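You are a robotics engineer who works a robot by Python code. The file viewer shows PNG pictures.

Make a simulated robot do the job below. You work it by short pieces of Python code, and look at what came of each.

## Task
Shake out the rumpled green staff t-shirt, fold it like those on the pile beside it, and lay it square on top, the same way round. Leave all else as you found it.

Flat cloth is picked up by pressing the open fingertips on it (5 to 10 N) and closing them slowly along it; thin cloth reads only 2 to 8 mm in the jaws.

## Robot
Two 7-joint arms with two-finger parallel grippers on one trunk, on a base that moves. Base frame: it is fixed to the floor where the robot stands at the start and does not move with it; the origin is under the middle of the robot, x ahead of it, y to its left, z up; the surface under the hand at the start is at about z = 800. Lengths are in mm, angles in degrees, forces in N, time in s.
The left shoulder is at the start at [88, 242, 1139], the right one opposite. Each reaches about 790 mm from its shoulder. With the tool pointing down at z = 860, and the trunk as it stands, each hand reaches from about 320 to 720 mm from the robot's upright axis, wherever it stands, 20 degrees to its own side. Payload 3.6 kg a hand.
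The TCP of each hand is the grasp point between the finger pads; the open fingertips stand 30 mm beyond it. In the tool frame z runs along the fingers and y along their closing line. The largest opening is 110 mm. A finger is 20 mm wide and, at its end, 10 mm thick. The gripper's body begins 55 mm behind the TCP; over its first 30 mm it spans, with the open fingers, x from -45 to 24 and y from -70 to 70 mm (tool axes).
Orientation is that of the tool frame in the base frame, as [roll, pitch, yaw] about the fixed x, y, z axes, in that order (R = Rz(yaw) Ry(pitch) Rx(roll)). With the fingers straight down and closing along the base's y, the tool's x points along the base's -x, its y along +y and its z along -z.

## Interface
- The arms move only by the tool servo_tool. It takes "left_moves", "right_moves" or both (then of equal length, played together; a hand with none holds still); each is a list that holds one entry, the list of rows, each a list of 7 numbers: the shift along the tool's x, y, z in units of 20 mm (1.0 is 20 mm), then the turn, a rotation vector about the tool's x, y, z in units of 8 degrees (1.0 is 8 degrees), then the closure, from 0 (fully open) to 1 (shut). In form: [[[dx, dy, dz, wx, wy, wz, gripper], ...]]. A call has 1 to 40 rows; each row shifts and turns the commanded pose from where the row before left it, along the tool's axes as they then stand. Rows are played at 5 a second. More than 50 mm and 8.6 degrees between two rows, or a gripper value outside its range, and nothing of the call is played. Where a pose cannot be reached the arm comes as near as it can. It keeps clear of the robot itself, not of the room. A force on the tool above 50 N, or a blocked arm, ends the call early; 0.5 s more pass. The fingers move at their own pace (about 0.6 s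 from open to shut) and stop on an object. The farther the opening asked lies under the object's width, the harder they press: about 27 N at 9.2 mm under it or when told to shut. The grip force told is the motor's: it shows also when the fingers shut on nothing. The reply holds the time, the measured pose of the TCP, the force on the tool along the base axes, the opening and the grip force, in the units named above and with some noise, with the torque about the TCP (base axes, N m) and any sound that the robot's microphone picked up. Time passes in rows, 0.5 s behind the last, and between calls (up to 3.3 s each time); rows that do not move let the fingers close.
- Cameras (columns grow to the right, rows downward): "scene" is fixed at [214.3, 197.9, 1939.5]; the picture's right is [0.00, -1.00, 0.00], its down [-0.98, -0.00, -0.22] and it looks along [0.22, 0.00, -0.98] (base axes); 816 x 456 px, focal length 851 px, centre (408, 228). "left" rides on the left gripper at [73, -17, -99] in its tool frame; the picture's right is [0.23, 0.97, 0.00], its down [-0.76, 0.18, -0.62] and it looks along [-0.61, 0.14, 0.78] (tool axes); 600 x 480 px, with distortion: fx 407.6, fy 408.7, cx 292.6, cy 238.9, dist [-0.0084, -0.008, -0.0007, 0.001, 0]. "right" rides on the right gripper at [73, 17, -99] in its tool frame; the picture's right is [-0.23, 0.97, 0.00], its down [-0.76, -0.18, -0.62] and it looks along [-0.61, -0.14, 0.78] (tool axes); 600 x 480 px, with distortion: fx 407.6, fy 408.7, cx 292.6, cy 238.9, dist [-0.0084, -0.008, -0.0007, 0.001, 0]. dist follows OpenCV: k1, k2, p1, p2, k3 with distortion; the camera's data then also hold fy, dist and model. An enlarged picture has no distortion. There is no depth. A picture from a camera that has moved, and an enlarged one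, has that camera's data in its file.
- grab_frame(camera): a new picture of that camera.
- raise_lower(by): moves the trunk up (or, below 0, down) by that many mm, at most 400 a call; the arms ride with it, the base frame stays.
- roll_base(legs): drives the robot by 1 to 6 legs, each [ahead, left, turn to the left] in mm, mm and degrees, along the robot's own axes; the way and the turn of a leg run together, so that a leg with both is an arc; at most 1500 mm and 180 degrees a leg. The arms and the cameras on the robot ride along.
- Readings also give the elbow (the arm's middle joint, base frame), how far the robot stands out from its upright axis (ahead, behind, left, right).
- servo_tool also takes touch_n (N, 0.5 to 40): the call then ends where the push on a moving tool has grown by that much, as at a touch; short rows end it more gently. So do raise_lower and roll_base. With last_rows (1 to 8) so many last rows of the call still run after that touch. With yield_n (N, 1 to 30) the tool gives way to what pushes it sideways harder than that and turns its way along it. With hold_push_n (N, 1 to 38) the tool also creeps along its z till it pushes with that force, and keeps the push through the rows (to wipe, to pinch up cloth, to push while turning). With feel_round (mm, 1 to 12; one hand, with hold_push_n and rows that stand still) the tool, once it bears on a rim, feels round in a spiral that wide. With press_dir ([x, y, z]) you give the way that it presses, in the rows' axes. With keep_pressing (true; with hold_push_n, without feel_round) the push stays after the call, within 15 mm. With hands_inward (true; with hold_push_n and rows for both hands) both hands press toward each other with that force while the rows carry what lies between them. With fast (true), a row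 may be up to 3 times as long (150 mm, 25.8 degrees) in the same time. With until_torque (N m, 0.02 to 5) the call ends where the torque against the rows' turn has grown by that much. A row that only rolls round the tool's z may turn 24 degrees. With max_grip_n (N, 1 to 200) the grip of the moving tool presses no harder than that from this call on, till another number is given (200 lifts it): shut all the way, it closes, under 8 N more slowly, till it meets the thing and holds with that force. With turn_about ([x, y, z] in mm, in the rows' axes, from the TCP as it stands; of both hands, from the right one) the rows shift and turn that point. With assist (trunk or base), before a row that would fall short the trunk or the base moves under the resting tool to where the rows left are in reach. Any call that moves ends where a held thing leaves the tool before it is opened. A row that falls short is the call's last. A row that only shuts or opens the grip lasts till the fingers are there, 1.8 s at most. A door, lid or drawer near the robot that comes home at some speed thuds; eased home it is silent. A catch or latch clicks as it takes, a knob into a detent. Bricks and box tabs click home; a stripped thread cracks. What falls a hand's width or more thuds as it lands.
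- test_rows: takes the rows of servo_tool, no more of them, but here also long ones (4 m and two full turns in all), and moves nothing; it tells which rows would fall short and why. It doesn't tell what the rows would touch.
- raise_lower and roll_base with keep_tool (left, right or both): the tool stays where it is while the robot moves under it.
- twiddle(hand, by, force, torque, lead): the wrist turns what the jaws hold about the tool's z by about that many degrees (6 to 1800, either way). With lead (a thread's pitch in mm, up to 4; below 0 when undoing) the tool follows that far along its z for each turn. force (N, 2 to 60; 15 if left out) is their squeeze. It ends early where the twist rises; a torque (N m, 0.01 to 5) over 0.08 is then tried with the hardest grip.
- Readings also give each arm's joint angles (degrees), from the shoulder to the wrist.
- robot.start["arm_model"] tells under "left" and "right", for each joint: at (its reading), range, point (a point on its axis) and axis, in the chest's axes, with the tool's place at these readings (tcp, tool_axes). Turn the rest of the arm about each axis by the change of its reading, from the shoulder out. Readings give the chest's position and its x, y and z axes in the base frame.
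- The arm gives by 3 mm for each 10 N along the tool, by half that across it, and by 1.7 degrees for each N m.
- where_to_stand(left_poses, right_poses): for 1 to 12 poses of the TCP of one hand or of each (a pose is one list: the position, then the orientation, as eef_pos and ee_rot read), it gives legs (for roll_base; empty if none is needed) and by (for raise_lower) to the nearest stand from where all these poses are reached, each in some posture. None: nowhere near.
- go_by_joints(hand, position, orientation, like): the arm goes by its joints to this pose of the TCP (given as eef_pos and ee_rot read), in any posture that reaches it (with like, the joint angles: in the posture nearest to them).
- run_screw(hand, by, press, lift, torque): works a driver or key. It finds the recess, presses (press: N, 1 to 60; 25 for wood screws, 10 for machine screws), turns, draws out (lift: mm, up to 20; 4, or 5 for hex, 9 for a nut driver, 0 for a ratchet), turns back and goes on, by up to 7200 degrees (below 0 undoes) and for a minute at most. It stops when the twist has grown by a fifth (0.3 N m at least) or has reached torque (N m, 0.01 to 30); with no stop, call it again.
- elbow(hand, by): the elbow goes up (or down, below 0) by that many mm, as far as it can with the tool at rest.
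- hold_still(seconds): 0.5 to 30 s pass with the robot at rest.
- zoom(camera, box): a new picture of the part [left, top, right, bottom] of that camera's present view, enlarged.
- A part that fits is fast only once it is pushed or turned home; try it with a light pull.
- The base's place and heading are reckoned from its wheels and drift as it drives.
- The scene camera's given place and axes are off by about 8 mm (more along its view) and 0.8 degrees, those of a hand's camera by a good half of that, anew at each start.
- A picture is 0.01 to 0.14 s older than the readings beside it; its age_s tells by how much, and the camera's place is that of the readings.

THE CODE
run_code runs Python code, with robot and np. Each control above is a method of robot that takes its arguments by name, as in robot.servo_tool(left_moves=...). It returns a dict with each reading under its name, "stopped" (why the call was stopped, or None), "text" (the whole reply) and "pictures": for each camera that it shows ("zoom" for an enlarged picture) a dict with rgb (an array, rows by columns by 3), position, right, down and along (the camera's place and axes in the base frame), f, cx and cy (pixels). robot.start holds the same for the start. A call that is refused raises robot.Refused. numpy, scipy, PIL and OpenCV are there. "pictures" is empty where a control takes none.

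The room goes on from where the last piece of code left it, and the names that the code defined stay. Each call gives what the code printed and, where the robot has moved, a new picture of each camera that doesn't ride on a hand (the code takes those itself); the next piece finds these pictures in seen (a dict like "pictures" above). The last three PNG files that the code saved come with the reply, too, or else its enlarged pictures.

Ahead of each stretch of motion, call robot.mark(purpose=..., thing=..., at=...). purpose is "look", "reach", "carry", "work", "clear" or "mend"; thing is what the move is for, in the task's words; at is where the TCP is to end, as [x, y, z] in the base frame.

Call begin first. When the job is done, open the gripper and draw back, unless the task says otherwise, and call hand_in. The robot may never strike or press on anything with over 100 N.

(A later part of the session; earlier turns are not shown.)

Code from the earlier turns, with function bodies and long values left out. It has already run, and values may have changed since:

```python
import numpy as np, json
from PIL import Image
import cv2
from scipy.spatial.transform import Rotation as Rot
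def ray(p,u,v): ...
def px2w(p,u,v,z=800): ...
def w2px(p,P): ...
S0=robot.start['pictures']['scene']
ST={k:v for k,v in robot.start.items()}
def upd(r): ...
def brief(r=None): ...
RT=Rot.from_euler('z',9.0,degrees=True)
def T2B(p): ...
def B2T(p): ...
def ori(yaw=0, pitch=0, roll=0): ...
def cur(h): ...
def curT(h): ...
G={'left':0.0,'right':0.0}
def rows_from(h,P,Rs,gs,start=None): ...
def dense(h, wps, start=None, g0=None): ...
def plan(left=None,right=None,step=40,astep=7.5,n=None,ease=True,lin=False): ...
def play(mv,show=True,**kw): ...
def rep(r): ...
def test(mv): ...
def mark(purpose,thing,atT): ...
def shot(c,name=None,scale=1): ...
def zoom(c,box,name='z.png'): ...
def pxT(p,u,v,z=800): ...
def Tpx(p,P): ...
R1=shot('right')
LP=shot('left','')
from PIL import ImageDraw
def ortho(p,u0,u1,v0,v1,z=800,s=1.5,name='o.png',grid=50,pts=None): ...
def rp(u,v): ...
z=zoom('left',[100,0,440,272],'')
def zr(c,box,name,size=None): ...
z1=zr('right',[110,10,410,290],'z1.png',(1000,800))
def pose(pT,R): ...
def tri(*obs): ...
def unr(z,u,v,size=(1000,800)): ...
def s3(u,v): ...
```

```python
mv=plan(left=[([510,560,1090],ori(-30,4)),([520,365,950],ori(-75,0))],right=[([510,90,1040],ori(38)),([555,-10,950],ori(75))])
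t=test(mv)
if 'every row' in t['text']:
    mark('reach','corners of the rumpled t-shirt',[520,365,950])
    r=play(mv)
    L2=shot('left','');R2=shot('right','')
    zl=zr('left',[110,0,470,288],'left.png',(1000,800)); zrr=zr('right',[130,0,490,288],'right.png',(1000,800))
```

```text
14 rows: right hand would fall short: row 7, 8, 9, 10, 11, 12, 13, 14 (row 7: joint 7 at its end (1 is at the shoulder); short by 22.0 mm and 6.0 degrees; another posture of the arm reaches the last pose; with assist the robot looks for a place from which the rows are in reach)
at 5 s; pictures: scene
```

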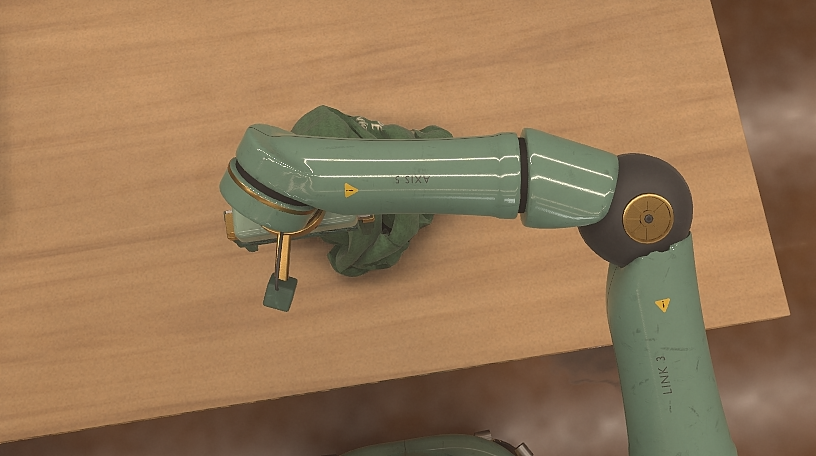

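```python
from scipy.optimize import least_squares
AM=robot.start['arm_model']
def rotm(a,th):
    a=a/np.linalg.norm(a);K=np.array([[0,-a[2],a[1]],[a[2],0,-a[0]],[-a[1],a[0],0]]);return np.eye(3)+np.sin(th)*K+(1-np.cos(th))*K@K
def chest():
    return np.array(ST['chest position'],float),np.array(ST['chest axes'],float).T
def fk(h,q,ch=None,allp=False):
    m=AM[h];R=np.eye(3);t=np.zeros(3);pts=[];axs=[]
    for i in range(7):
        p=np.array(m['point'][i]);a=np.array(m['axis'][i]);pts.append(R@p+t);axs.append(R@a)
        Q=rotm(a,np.radians(q[i]-m['at'][i])); t=t+R@(p-Q@p); R=R@Q
    c,C=ch or chest()
    P=C@(R@np.array(m['tcp'])+t)+c; O=C@R@np.array(m['tool_axes']).T
    if allp: return P,O,np.array([C@p+c for p in pts]),np.array([C@a for a in axs])
    return P,O
for h in('left','right'):
    P,O,pts,axs=fk(h,ST[h+'_joint angles'],allp=True); print(h,P,ST[h+'_eef_pos'],Rot.from_matrix(O).as_euler('xyz',degrees=True))
    P,O,pts,axs=fk(h,[0]*7,ch=(np.zeros(3),np.eye(3)),allp=True); print(P,'\n',O.round(2),'\n',pts,'\n',axs.round(2))
LIM=np.array(AM['left']['range'])
def ik(h,pT,R,q0,ch=None,wreg=0.02):
    p=T2B(pT);Rm=R.as_matrix();q=np.array(q0,float);q0=q.copy()
    for it in range(80):
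        P,O,pts,axs=fk(h,q,ch,True)
        e=np.r_[p-P,300*Rot.from_matrix(Rm@O.T).as_rotvec()]
        if np.linalg.norm(e)<0.5: break
        J=np.vstack([np.cross(axs,P-pts).T,300*axs.T])
        n=np.linalg.norm(e); ee=e*min(1,80/n)
        W=np.ones(7)
        for k in range(3):
            Jw=J*W; dq=W*(Jw.T@np.linalg.solve(Jw@Jw.T+100*np.eye(6),ee)); qn=q+np.degrees(dq)
            bad=(qn<LIM[:,0]+2)|(qn>LIM[:,1]-2)
            if not (bad&(W>0)).any(): break
            W[bad]=0
        q=np.clip(qn,LIM[:,0]+2,LIM[:,1]-2)
    return q,np.linalg.norm(e)
rng=np.random.default_rng(0)
for h,pT,R in(('right',[555,20,850],ori(75)),('right',[555,20,850],ori(0)),('left',[555,335,850],ori(0))):
    print(h,pT)
    for k in range(14):
        q,e=ik(h,pT,R,rng.uniform(LIM[:,0],LIM[:,1])*0.7)
        if e<1: print(q,B2T(fk(h,q,allp=True)[2][3]))
```

```text
left [ 374.1  828.1 1200.6] [374.6, 828.5, 1199.8] [-179.9   12.  -153.1]
[  19.6  241.7 -789.8] 
 [[-1. -0.  0.]
 [-0.  1.  0.]
 [-0.  0. -1.]] 
 [[  19.4  173.4    0.2]
 [  19.4  241.5    0.2]
 [  19.5  241.5  -93.4]
 [  48.7  241.6 -311.8]
 [  19.5  241.6 -404. ]
 [  19.5  241.7 -599.9]
 [  19.6  241.7 -654.9]] 
 [[ 0.  -1.  -0. ]
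 [ 1.  -0.   0. ]
 [-0.  -0.   1. ]
 [-0.  -1.  -0. ]
 [-0.  -0.   1. ]
 [-0.  -0.9  0.5]
 [-0.  -0.   1. ]]
right [ 406.3  300.4 1077.4] [406.7, 301.1, 1076.5] [ 179.9    0.3 -170.7]
[  19.9 -241.6 -789.9] 
 [[-1.  0.  0.]
 [ 0.  1.  0.]
 [-0.  0. -1.]] 
 [[  19.4 -173.9    0.1]
 [  19.4 -241.9    0.1]
 [  19.5 -241.9  -93.6]
 [  48.8 -241.8 -312. ]
 [  19.7 -241.8 -404.1]
 [  19.8 -241.8 -600. ]
 [  19.8 -241.7 -654.9]] 
 [[ 0.  -1.  -0. ]
 [-1.   0.  -0. ]
 [ 0.   0.  -1. ]
 [ 0.  -1.  -0. ]
 [ 0.   0.  -1. ]
 [ 0.  -0.9 -0.5]
 [ 0.   0.  -1. ]]
right [555, 20, 850]
[  78.9   28.7  -74.6   84.5 -146.5  112.8  120.7] [ 358.3 -192.3 1038.2]
[  55.3   12.1  -32.6   84.5  101.6 -156.7   26.6] [ 322.6 -117.1  935.5]
right [555, 20, 850]
[  54.2   10.3  -29.9   84.5  101.9 -160.6  103. ] [ 320.  -108.6  930.6]
[ 106.9   25.9 -118.    84.4  120.3  -77.3   77. ] [ 381.  -180.2 1155.7]
[  53.9    9.9  -29.2   84.5  102.1 -161.8  103.5] [ 319.3 -106.3  929.4]
left [555, 335, 850]
[  69.6   26.3  -59.8   85.1  104.7 -125.8   92.8] [346.7 532.1 999.8]
[  63.    22.   -48.6   85.1  103.1 -137.1   95.8] [337.2 513.3 971.1]
[  71.6   27.3  -63.2   85.1  105.3 -122.7   92. ] [ 349.4  536.4 1008.6]
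[  53.9   11.1  -29.5   85.1  102.7 -161.1  103.3] [319.6 462.8 929.9]
[ 121.2   15.4 -143.9   85.1  -72.7   55.6 -147.4] [ 385.4  482.6 1222.3]
at 5 s; pictures: none, as the robot has not moved
```

```python
qc=np.array(ST['right_joint angles'])
for seed in ([90,30,-90,85,115,-90,10],[70,50,-70,85,130,-110,10],[110,15,-110,85,110,-70,10]):
    q,e=ik('right',[540,-20,990],ori(75),seed); print(q,e,B2T(fk('right',q,allp=True)[2][3]))
    for s in np.linspace(0,1,9):
        P,O=fk('right',qc+(q-qc)*s); print('   ',B2T(P),B2T(O[:,2]).round(2)*100)
```

```text
[ 108.2   38.4  -92.9   93.2  132.  -111.3   15.9] 0.07608392714381654 [ 349.9 -238.  1170.6]
    [ 448.3  233.1 1077.4] [   0.    0. -100.]
    [ 423.7  284.5 1095.6] [-23.  43. -87.]
    [ 430.8  325.8 1155.6] [-29.  80. -52.]
    [ 491.7  329.9 1221.1] [ -5.  99. -12.]
    [ 586.7  285.3 1241.9] [38. 92.  4.]
    [ 663.6  204.8 1195.8] [ 73.  67. -14.]
    [ 677.2  115.7 1107.5] [ 76.  37. -53.]
    [ 624.    39.5 1027.5] [ 45.  14. -88.]
    [539.9 -20.  990. ] [   0.    0. -100.]
[  95.6   37.3  -74.8   93.3  131.9 -127.8   25.5] 0.2277981892837911 [ 353.9 -233.8 1121.6]
    [ 448.3  233.1 1077.4] [   0.    0. -100.]
    [ 421.1  295.4 1102. ] [-24.  48. -85.]
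    [ 430.3  338.8 1175.4] [-28.  86. -42.]
    [ 499.5  334.4 1248.8] [  0. 100.   1.]
    [ 600.8  278.8 1262.9] [46. 87. 14.]
    [ 673.4  195.  1201. ] [ 79.  60. -12.]
    [ 675.2  111.5 1102.4] [ 75.  34. -56.]
    [ 615.4   41.  1023.7] [ 41.  14. -90.]
    [539.8 -19.9 990.1] [  -0.   -0. -100.]
[ 123.2   35.4 -114.5   93.2  135.7  -93.7    5. ] 0.02726330281065434 [ 343.3 -226.3 1229.6]
    [ 448.3  233.1 1077.4] [   0.    0. -100.]
    [ 423.4  274.1 1088.2] [-23.  37. -90.]
    [ 426.7  313.1 1133.9] [-31.  73. -62.]
    [ 479.6  325.7 1188.6] [-11.  95. -28.]
    [ 568.5  293.5 1211.6] [ 29.  95. -10.]
    [ 648.3  218.4 1179.4] [ 65.  73. -21.]
    [ 672.7  123.9 1104.7] [ 74.  41. -54.]
    [ 627.8   39.3 1028.8] [ 47.  14. -87.]
    [540. -20. 990.] [   0.   -0. -100.]
at 5 s; pictures: none, as the robot has not moved
```

```python
def gbj(h,pT,R,like):
    r=upd(robot.go_by_joints(hand=h,position=[float(x) for x in T2B(pT)],orientation=[float(x) for x in R.as_euler('xyz',degrees=True)],like=[float(x) for x in like])); rep(r); return r
q,e=ik('right',[550,-15,965],ori(75),[100,38,-90,90,130,-112,16]); print(q,e)
mark('reach','right end of the rumpled t-shirt',[550,-15,965])
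gbj('right',[550,-15,965],ori(75),q)
mv=plan(left=[([510,560,1090],ori(-30,4)),([520,365,950],ori(-75,0))])
t=test(mv)
if 'every row' in t['text']:
    mark('reach','left corner of the rumpled t-shirt',[520,365,950])
    r=play(mv)
    L2=shot('left','');R2=shot('right','')
    zl=zr('left',[110,0,470,288],'left.png',(1000,800)); zrr=zr('right',[130,0,490,288],'right.png',(1000,800))
```

```text
[ 102.1   36.7  -88.8   90.6  127.6 -112.2   15.5] 0.00487550473019635
t 9.9 stopped: None
  left T [ 499.6  759.9 1200. ] rot [-179.9, 12.0, -153.2] F [0.2, 0.2, 0.0] w 110.0 gf 0.0 J [-12.2, 129.0, 18.6, 57.2, 159.2, -108.0, 37.5] elT [ 196.7  653.1 1314.8]
  right T [550.8 -15.1 964.6] rot [-179.8, -0.1, -95.8] F [0.1, -0.2, -0.1] w 110.0 gf 0.2 J [102.6, 36.8, -89.4, 90.8, 127.5, -111.6, 15.1] elT [ 356.3 -230.6 1147. ]
14 rows: every row is in reach
t 13.9 stopped: None
  left T [521.3 366.6 950.2] rot [-180.0, -0.3, 114.3] F [0.0, -0.1, 0.0] w 110.0 gf 0.0 J [-53.5, 146.2, 54.3, 99.2, 131.7, -80.0, 3.1] elT [ 343.4  570.2 1243.1]
  right T [550.5 -14.9 964.1] rot [-179.8, -0.1, -95.8] F [0.0, -0.2, 0.3] w 110.0 gf 0.0 J [102.3, 36.7, -89.5, 90.8, 127.2, -111.4, 15.0] elT [ 356.3 -230.6 1147. ]
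  > left joints allow a turn about the tool's z of: [180.0, -170.0]
at 14 s; pictures: scene, left.png, right.png
```

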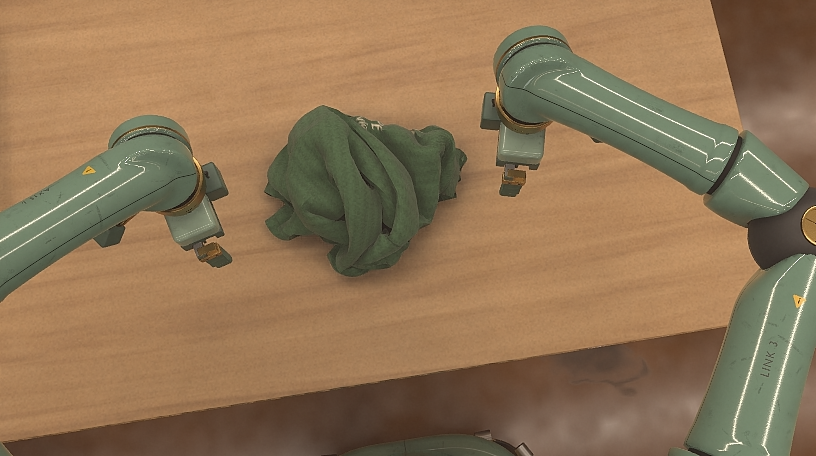

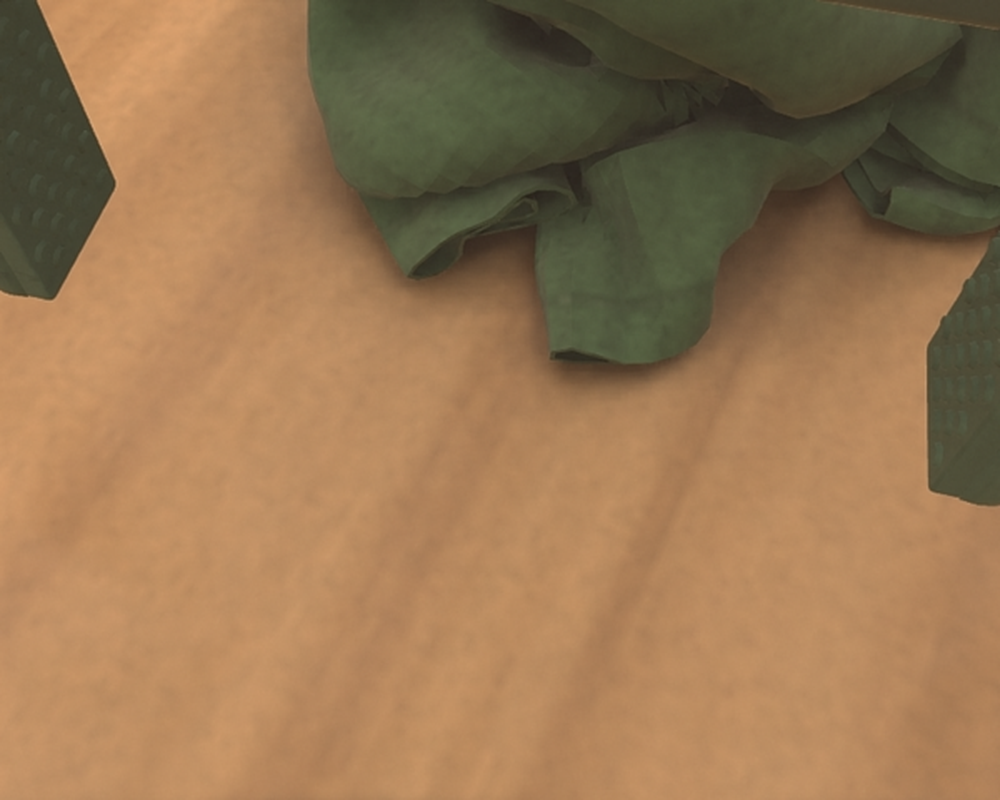

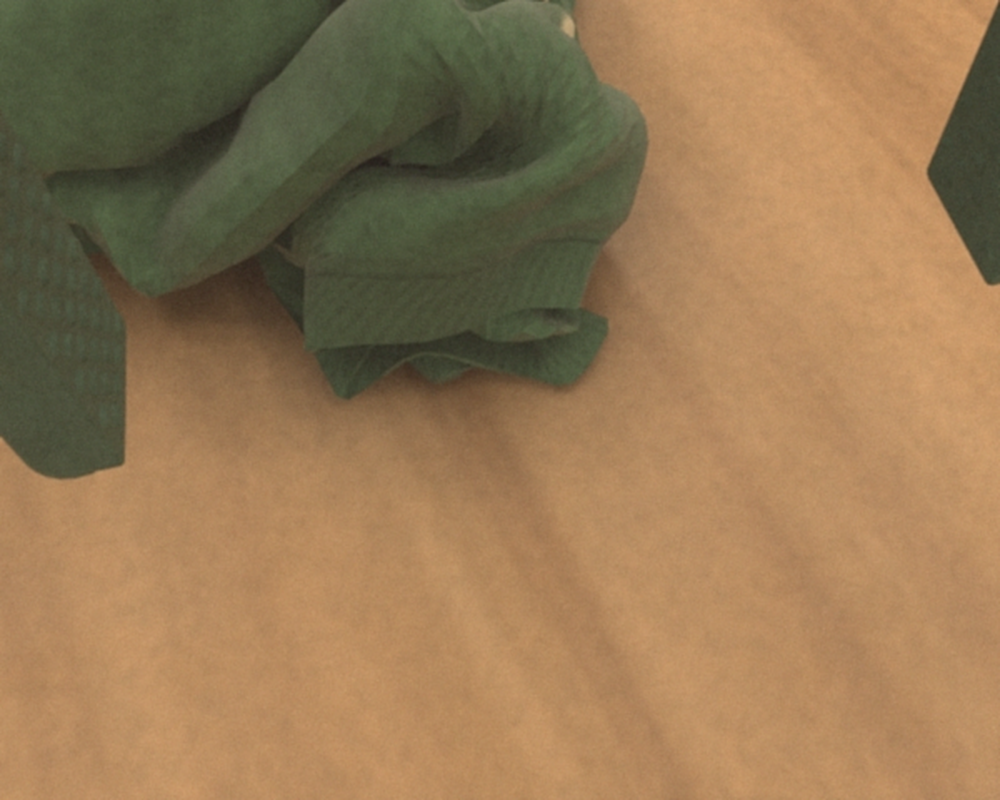

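```python
print('tab1',tri(s3(180,300),unr(z1,116,533),unr(zl,552,355)), tri(unr(z1,116,533),unr(zl,552,355)),tri(s3(180,300),unr(zl,552,355)))
print('tab2',tri(s3(178,232),unr(z1,117,415),unr(zl,410,275)),tri(s3(178,232),unr(zl,410,275)))
ortho(L2,430,660,200,380,z=803,s=4.5,name='o.png',grid=20)
z=zr('left',[130,130,400,290],'z1.png',(1200,960))
z=zoom('scene',[250,150,370,270],'z2.png')
```

```text
tab1 (array([532.5, 313.8, 801.3]), [2.2, 2.0, 1.8]) (array([533.6, 312.3, 798.6]), [1.2, 1.2]) (array([532.2, 315.3, 805.5]), [1.2, 1.2])
tab2 (array([574.8, 310.5, 800.9]), [1.8, 1.9, 1.7]) (array([574.2, 311.9, 804.9]), [0.9, 0.9])
at 14 s; pictures: o.png, z1.png, z2.png
```

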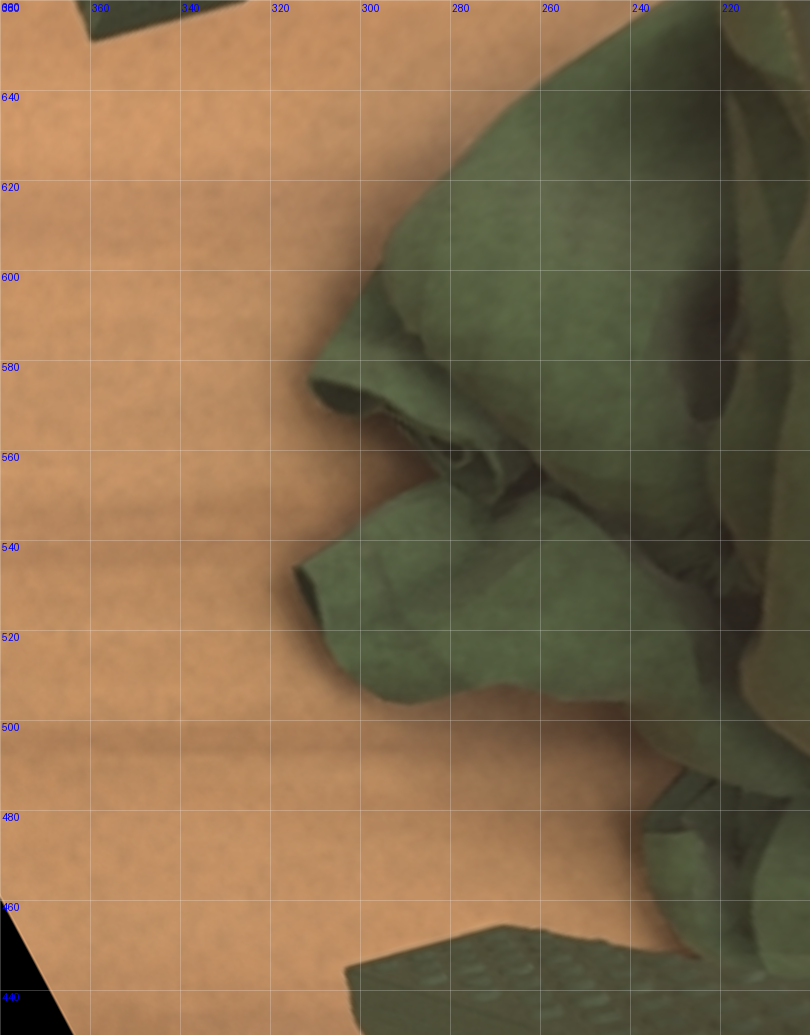

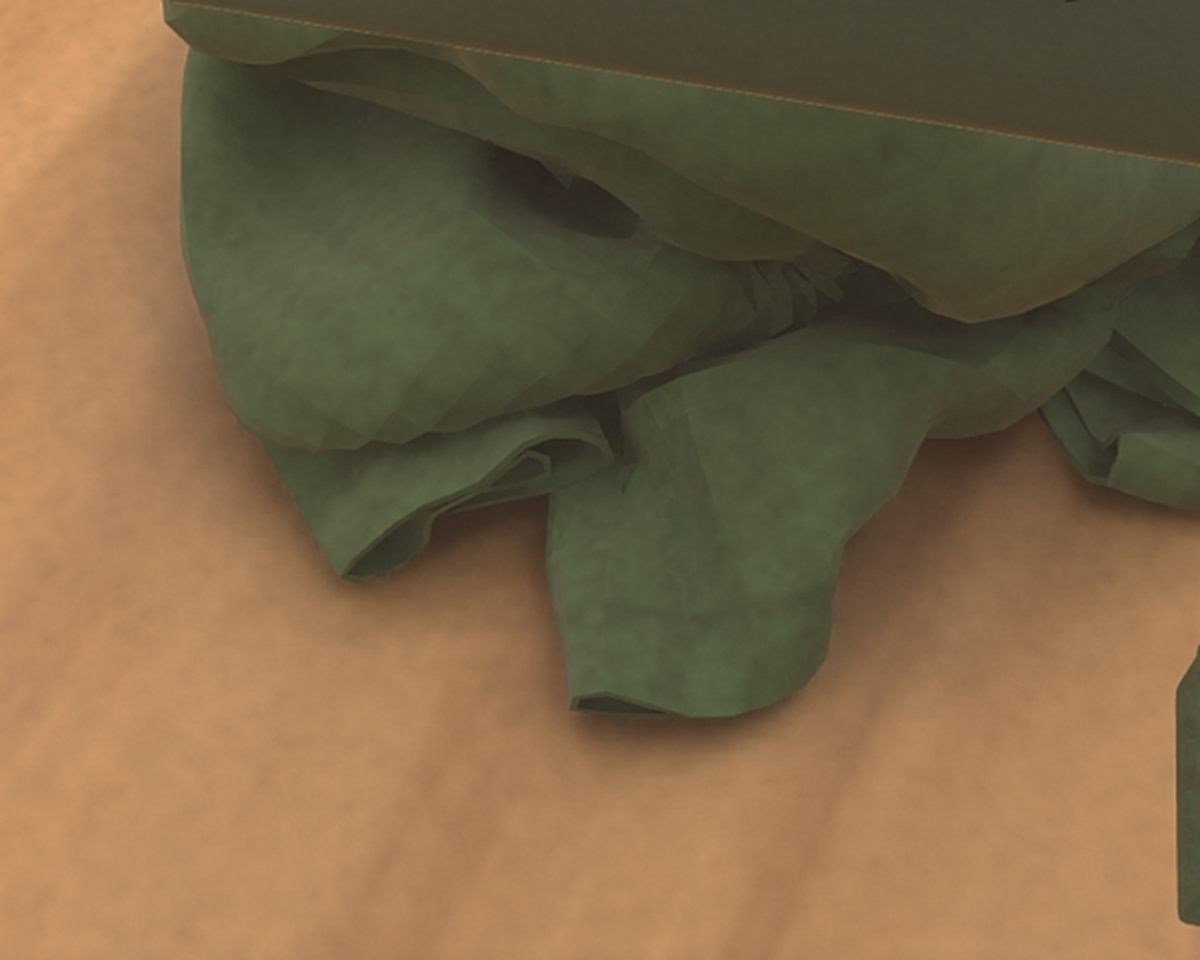

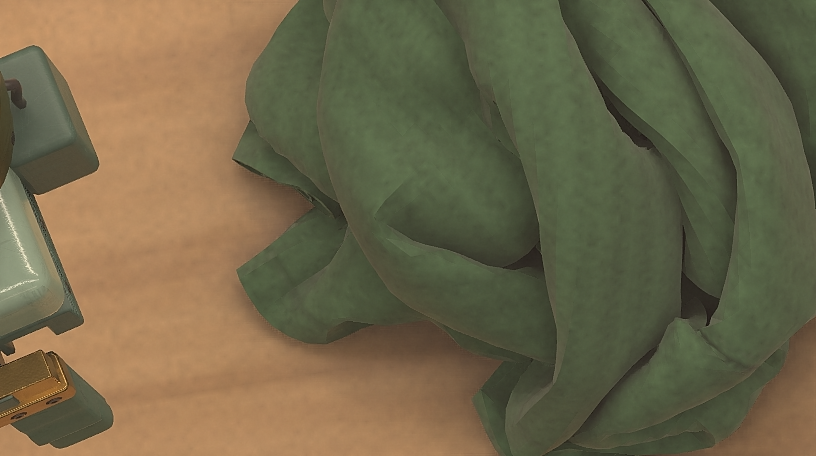

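```python
qc=np.array(ST['left_joint angles'])
for seed in ([100,38,-90,90,130,-112,16],[80,45,-70,90,130,-120,16]):
    q,e=ik('left',[518,325,915],ori(-70),seed); print(q,e,B2T(fk('left',q,allp=True)[2][3]))
    for s in np.linspace(0,1,9):
        P,O=fk('left',qc+(q-qc)*s); print('   ',B2T(P),B2T(O[:,2]).round(2)*100)
mv=plan(left=[([523,299,830],ori(-70,0)),([750,450,830],ori(-70,0))],step=50); test(mv)
mv=plan(left=[([523,299,830],ori(-70,0)),([523,450,1450],ori(-70,0))],step=50); test(mv)
```

```text
[  97.5   34.5  -91.8   97.8  119.8 -104.9   26.5] 0.19654174184423104 [ 363.6  569.3 1123.2]
    [520.7 366.2 950.9] [  -0.    0. -100.]
    [ 529.4  536.  1005.9] [  9.  14. -99.]
    [ 482.3  658.7 1019.5] [ 10.  14. -98.]
    [432.3 709.3 978.5] [   9.    2. -100.]
    [418.4 684.3 912.9] [  7. -16. -98.]
    [442.  601.3 865.2] [  1. -32. -95.]
    [477.5 491.9 856.6] [ -6. -37. -93.]
    [502.5 390.9 878.8] [-10. -25. -96.]
    [518.  325.1 915.1] [   0.    0. -100.]
[  85.8   33.5  -75.9   97.7  119.1 -119.9   32.9] 0.020766183448759024 [ 358.7  565.  1075.3]
    [520.7 366.2 950.9] [  -0.    0. -100.]
    [ 528.6  532.1 1004.3] [  8.  15. -99.]
    [ 482.5  654.1 1019.4] [  8.  17. -98.]
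    [430.3 710.1 983. ] [   4.    7. -100.]
    [409.8 695.6 919.6] [  1. -10. -99.]
    [428.  624.1 867.8] [ -4. -25. -97.]
    [465.5 520.6 852.3] [ -9. -29. -95.]
    [498.6 413.3 873.1] [-11. -21. -97.]
    [518. 325. 915.] [   0.   -0. -100.]
12 rows: left hand would fall short: row 2, 3, 4, 5, 6, 7, 8, 9, 10, 11, 12 (row 2: joint 1, 2 at its end (1 is at the shoulder); short by 26.0 mm and 1.0 degrees; the last pose is in reach with the trunk moved by -150.0 mm; with assist the robot looks for a place from which the rows are in reach)
33 rows: left hand would fall short: row 3, 4, 5, 6, 7, 8, 9, 10, 11, 12, 13, 14, 15, 16, 17, 18, 19, 20, 28, 29, 30, 31, 32, 33 (row 3: joint 1, 2 at its end (1 is at the shoulder); short by 30.0 mm and 1.0 degrees; the last pose is in reach with the trunk moved by 250.0 mm; with assist the robot looks for a place from which the rows are in reach)
at 14 s; pictures: scene
```

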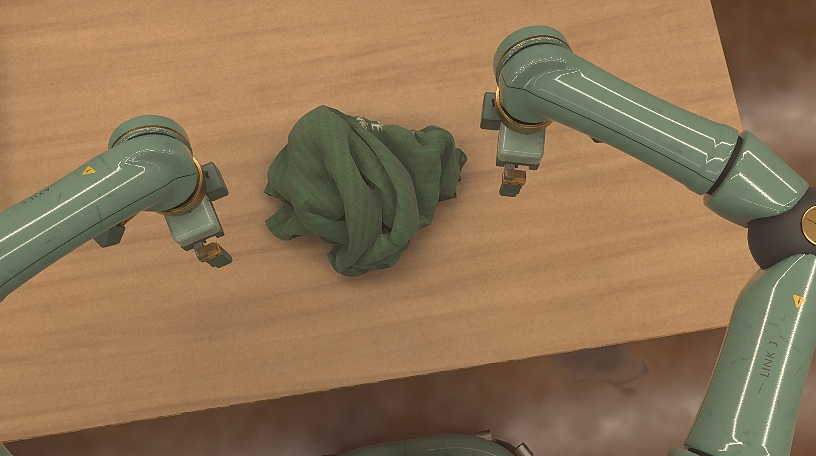

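```python
q,e=ik('left',[515,330,930],ori(-70),[102,38,-96,97,122,-102,25]); print(q,e)
mark('reach','left corner of the rumpled t-shirt',[515,330,930])
r=gbj('left',[515,330,930],ori(-70),q)
L3=shot('left','')
ortho(L3,430,660,200,380,z=803,s=4.5,name='o.png',grid=20)
```

```text
[ 102.6   35.5  -95.9   99.1  122.5 -102.4   25.5] 0.004702251840168399
t 18.7 stopped: None
  left T [514.9 330.2 930.6] rot [-179.8, 0.0, 119.1] F [0.0, 0.0, 0.3] w 110.0 gf 0.1 J [103.1, 35.6, -95.8, 99.3, 123.2, -102.9, 25.8] elT [ 361.3  574.5 1145.1]
  right T [550.4 -15.  964.5] rot [-179.8, -0.1, -95.8] F [0.3, -0.1, 0.0] w 110.0 gf 0.0 J [102.7, 36.8, -89.4, 91.0, 127.5, -111.8, 15.3] elT [ 356.2 -230.5 1145.9]
at 19 s; pictures: scene, o.png
```

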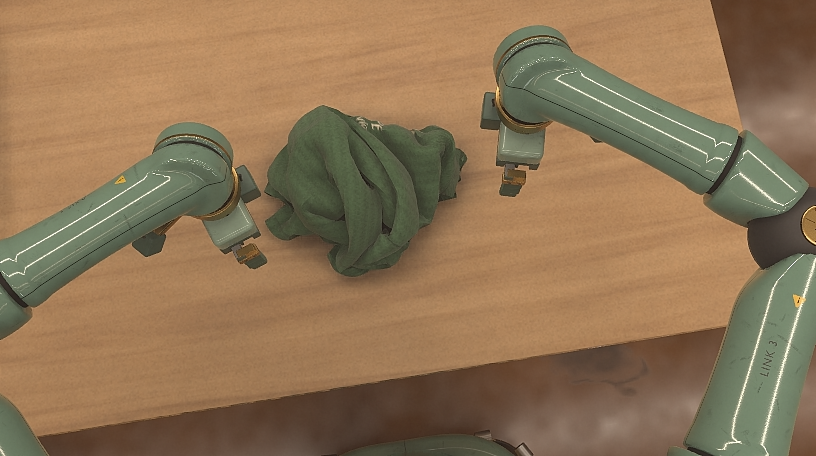

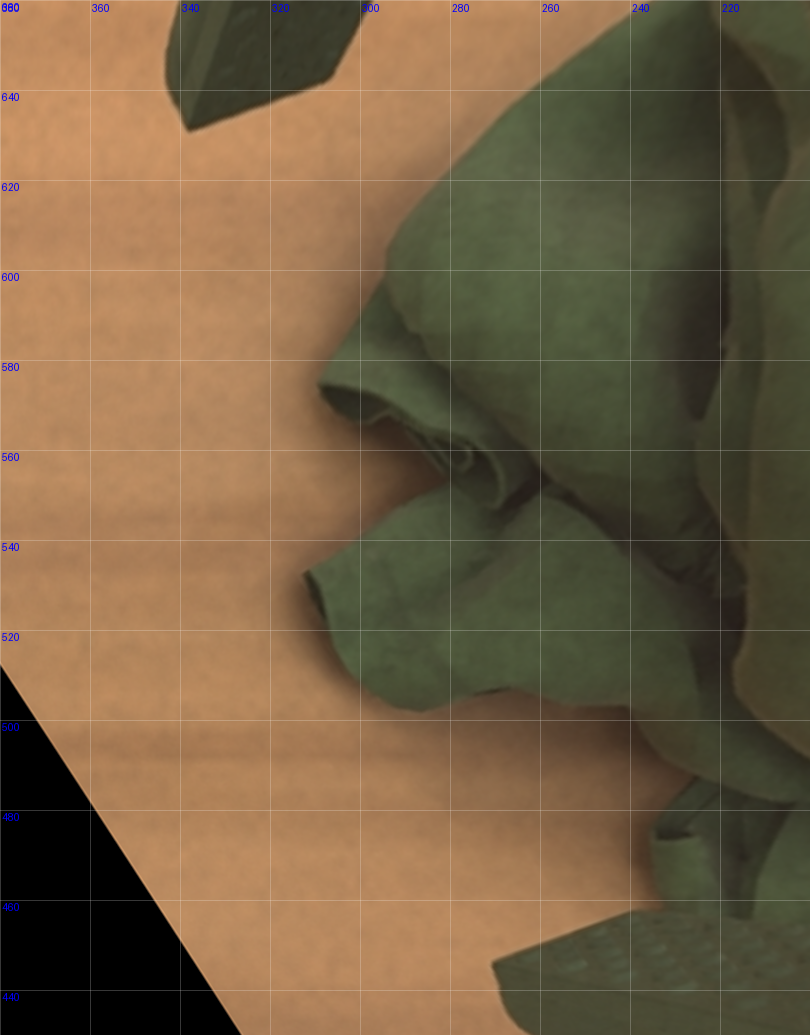

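```python
def gw(w): return 1-w/110
def still(n,left=None,right=None):
    mv={}
    for h,g in(('left',left),('right',right)):
        if g is not None: mv[h+'_moves']=[[[0,0,0,0,0,0,float(x)] for x in np.linspace(G[h],g,n+1)[1:]]]
    return mv
def down(hs,d,n):
    mv={}
    for h in hs:
        p,R=cur(h); mv[h+'_moves']=[rows_from(h,[p-np.array([0,0,d*(i+1)/n]) for i in range(n)],[R]*n,[G[h]]*n)]
    return mv
mark('reach','left corner of the rumpled t-shirt',[521,295,830])
r=play(plan(left=[([520,301,880],ori(-70),gw(62)),([521,295,843],ori(-70),gw(60))],step=28))
r=play(down(['left'],24,8),touch_n=3)
L4=shot('left','');Image.fromarray(L4['rgb'][::-1,::-1]).save('left.png')
```

```text
t 20.4 stopped: None
  left T [521.3 295.3 842.7] rot [179.7, 0.2, 119.0] F [0.2, -0.1, 0.3] w 59.2 gf 0.0 J [92.3, 28.5, -97.0, 92.4, 109.9, -94.6, 23.9] elT [ 375.1  539.9 1091. ]
  right T [550.6 -15.  964.3] rot [-179.8, -0.1, -95.8] F [0.2, -0.2, -0.1] w 110.0 gf 0.0 J [102.7, 36.8, -89.4, 91.0, 127.5, -111.7, 15.3] elT [ 356.2 -230.5 1145.9]
  > left joints allow a turn about the tool's z of: [200.0, -170.0]
t 22.1 stopped: stopped in row 6 (left hand): the force on the tool changed by as much as was asked; the commanded pose now lies on the row's line, as far along as the tool got
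  left T [521.5 295.6 830.7] rot [179.7, 0.1, 119.0] F [0.2, 0.0, 0.4] w 59.2 gf 0.1 J [90.9, 28.2, -97.1, 91.5, 108.3, -93.6, 23.1] elT [ 374.9  538.  1084.2]
  right T [550.4 -15.  964.4] rot [-179.8, -0.1, -95.8] F [0.2, 0.1, -0.3] w 110.0 gf 0.1 J [102.7, 36.8, -89.4, 91.0, 127.5, -111.8, 15.3] elT [ 356.2 -230.5 1145.9]
  > left joints allow a turn about the tool's z of: [200.0, -170.0]
  > stopped in row 6 (left hand): the force on the tool changed by as much as was asked; the commanded pose now lies on the row's line, as far along as the tool got
at 22 s; pictures: scene, left.png
```

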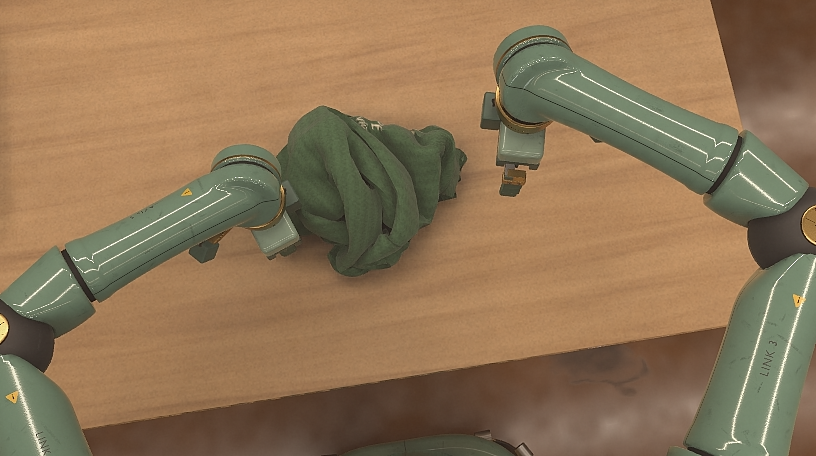

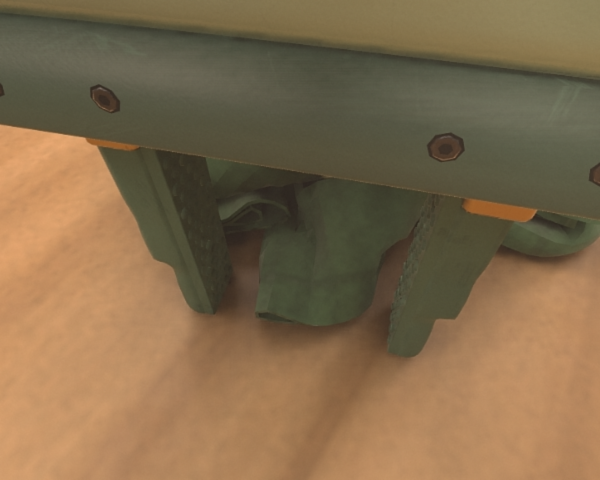

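```python
r=play(still(7,left=1.0),hold_push_n=5)
L4=shot('left','');Image.fromarray(L4['rgb'][::-1,::-1]).save('left.png')
```

```text
t 30.0 stopped: None
  left T [521.5 295.1 830.3] rot [179.7, -0.2, 118.9] F [-1.0, 1.2, 6.8] w 4.7 gf 27.1 J [90.8, 27.8, -97.2, 91.0, 108.5, -93.9, 23.0] elT [ 375.7  536.8 1083. ]
  right T [549.8 -15.2 964.6] rot [-179.7, -0.1, -95.8] F [-0.2, -0.1, -0.1] w 110.0 gf 0.1 J [102.7, 36.8, -89.4, 91.0, 127.5, -111.8, 15.3] elT [ 356.2 -230.5 1145.9]
  > left joints allow a turn about the tool's z of: [200.0, -170.0]
at 30 s; pictures: scene, left.png
```

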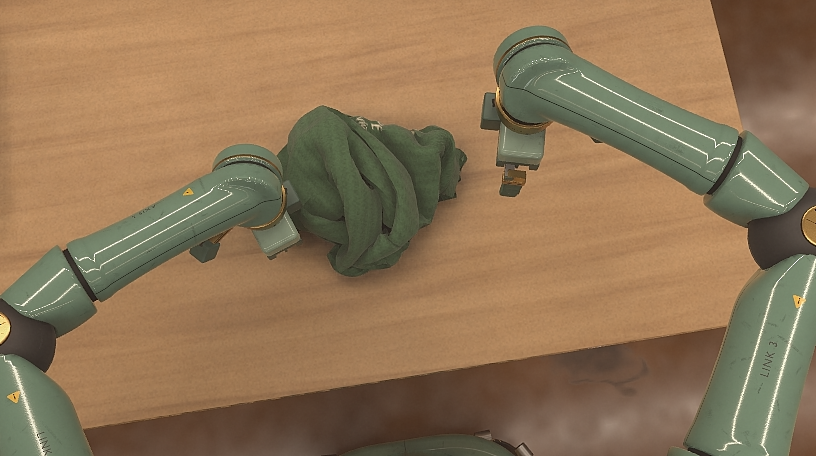

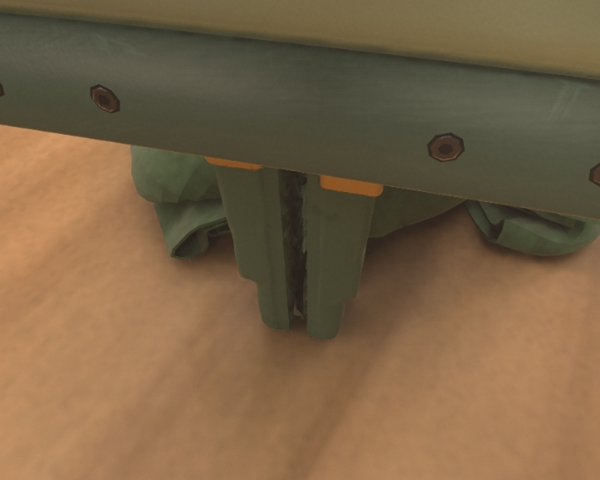

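```python
mark('work','rumpled t-shirt (draw it open)',[440,500,980])
r=play(plan(left=[([505,330,880],ori(-70)),([440,500,980],ori(-70))],step=35))
L5=shot('left','');Image.fromarray(L5['rgb'][::-1,::-1]).save('left.png')
z=zoom('scene',[120,60,520,340],'z.png')
```

```text
t 32.1 stopped: None
  left T [439.9 500.8 977. ] rot [-179.9, 0.2, 119.0] F [0.5, -0.2, -0.1] w 4.7 gf 27.1 J [109.1, 69.3, -93.8, 118.0, 131.0, -112.1, 15.4] elT [ 228.   697.9 1154.9]
  right T [550.3 -15.1 964.2] rot [-179.8, -0.1, -95.8] F [0.0, -0.2, 0.0] w 110.0 gf 0.1 J [102.7, 36.9, -89.3, 91.0, 127.5, -111.7, 15.3] elT [ 356.2 -230.5 1145.9]
  > left joints allow a turn about the tool's z of: [220.0, -170.0]
at 33 s; pictures: scene, left.png, z.png
```

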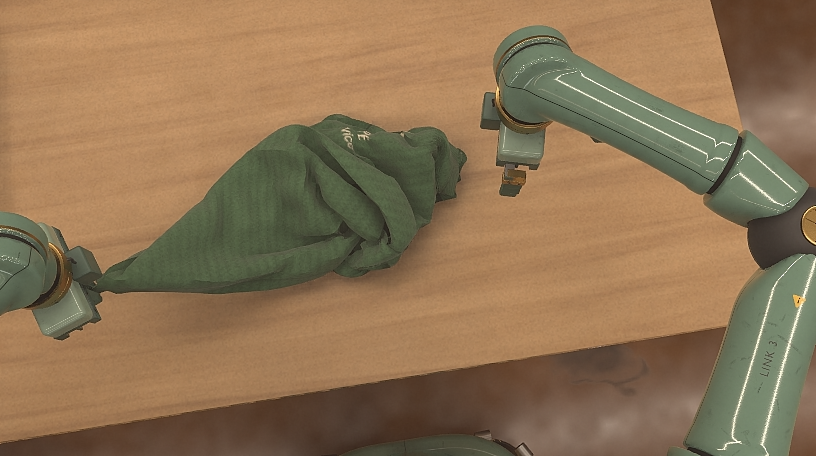

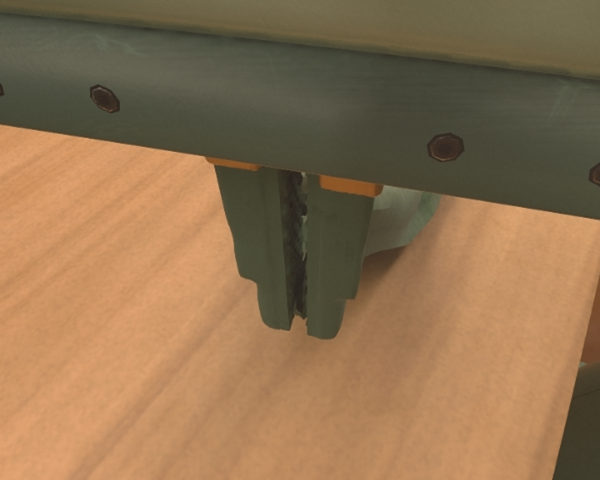

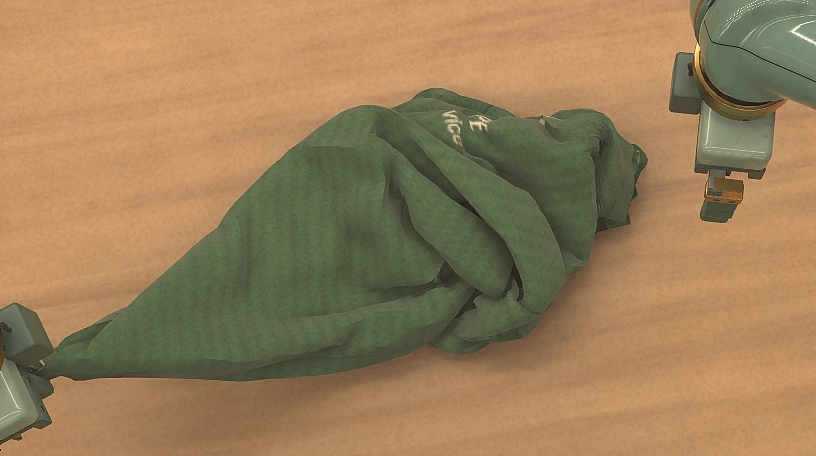

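```python
def orf(yaw=0,fwd=0,side=0,pitch=0):
    # ori(yaw,pitch), then swung forward (about table v) by fwd and to +v by side
    return RT*Rot.from_euler('x',side,degrees=True)*Rot.from_euler('y',-fwd,degrees=True)*RT.inv()*ori(yaw,pitch)
mv=plan(left=[([500,480,1160],orf(-75,25)),([560,420,1350],orf(-80,55))],right=[([520,-40,985],ori(72,22)),([480,-60,1000],ori(68,48))],step=35)
t=test(mv)
if 'every row' in t['text']:
    mark('work','rumpled t-shirt (lift by its hem corner)',[560,420,1350])
    r=play(mv)
    R5=shot('right','');Image.fromarray(R5['rgb'][::-1,::-1]).resize((1000,800),Image.LANCZOS).save('right.png')
    z=zoom('scene',[60,0,560,340],'z.png')
```

```text
13 rows: every row is in reach
t 36.8 stopped: None
  left T [ 560.8  419.7 1349.7] rot [125.6, 8.1, 105.0] F [0.0, 0.5, -0.9] w 4.7 gf 26.7 J [134.7, 44.2, -72.7, 94.7, 112.9, -114.5, 5.8] elT [ 289.7  614.3 1279. ]
  right T [ 479.9  -59.8 1000. ] rot [179.9, 48.1, -103.3] F [0.6, 0.0, -0.3] w 110.0 gf 0.0 J [78.3, 74.9, -65.9, 118.3, 126.6, -60.9, -17.1] elT [ 192.9 -360.5 1107.1]
  > left joints allow a turn about the tool's z of: [200.0, -170.0]
  > right joints allow a turn about the tool's z of: [190.0, -160.0]
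at 38 s; pictures: scene, right.png, z.png
```

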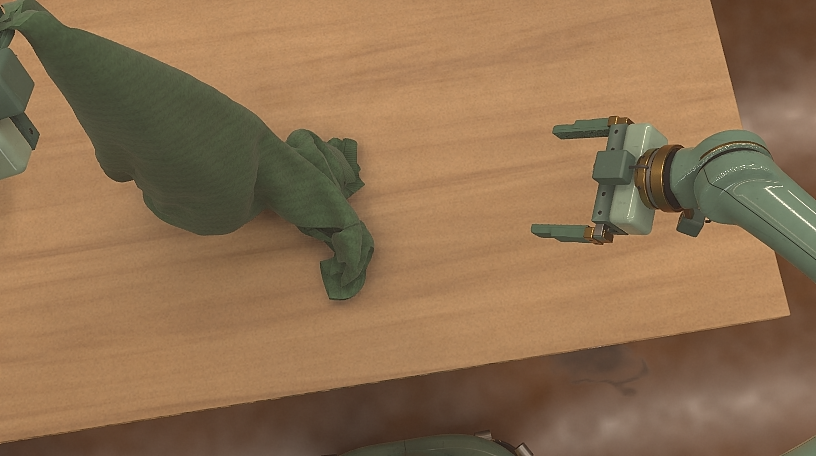

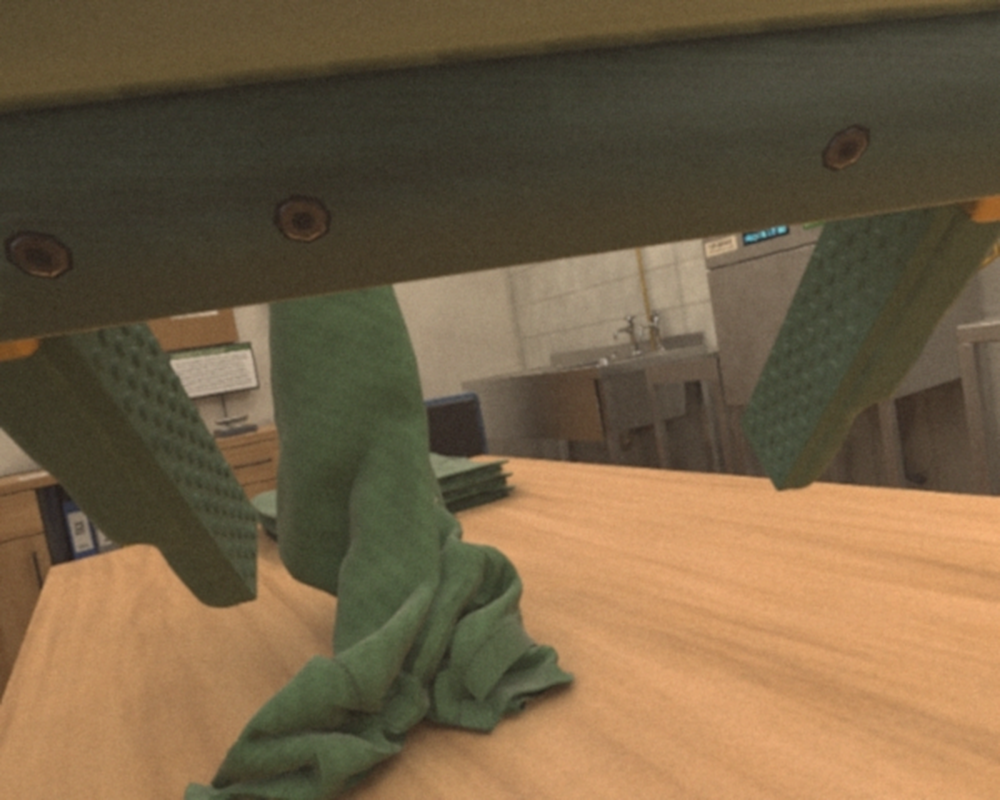

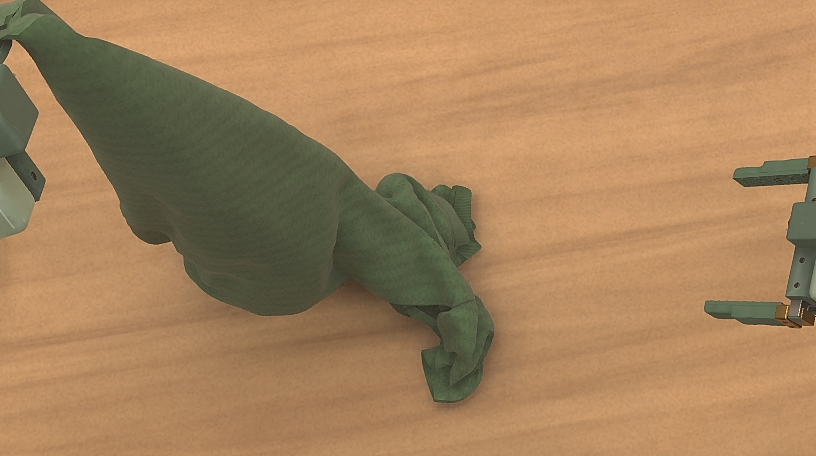

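```python
za=zr('right',[230,0,520,310],'z1.png',(1200,960))
zb=zr('right',[280,150,400,230],'z2.png',(1000,800))
L6=shot('left','');Image.fromarray(L6['rgb'][::-1,::-1]).resize((900,720),Image.LANCZOS).save('left.png')
```

```text
at 38 s; pictures: z1.png, z2.png, left.png
```

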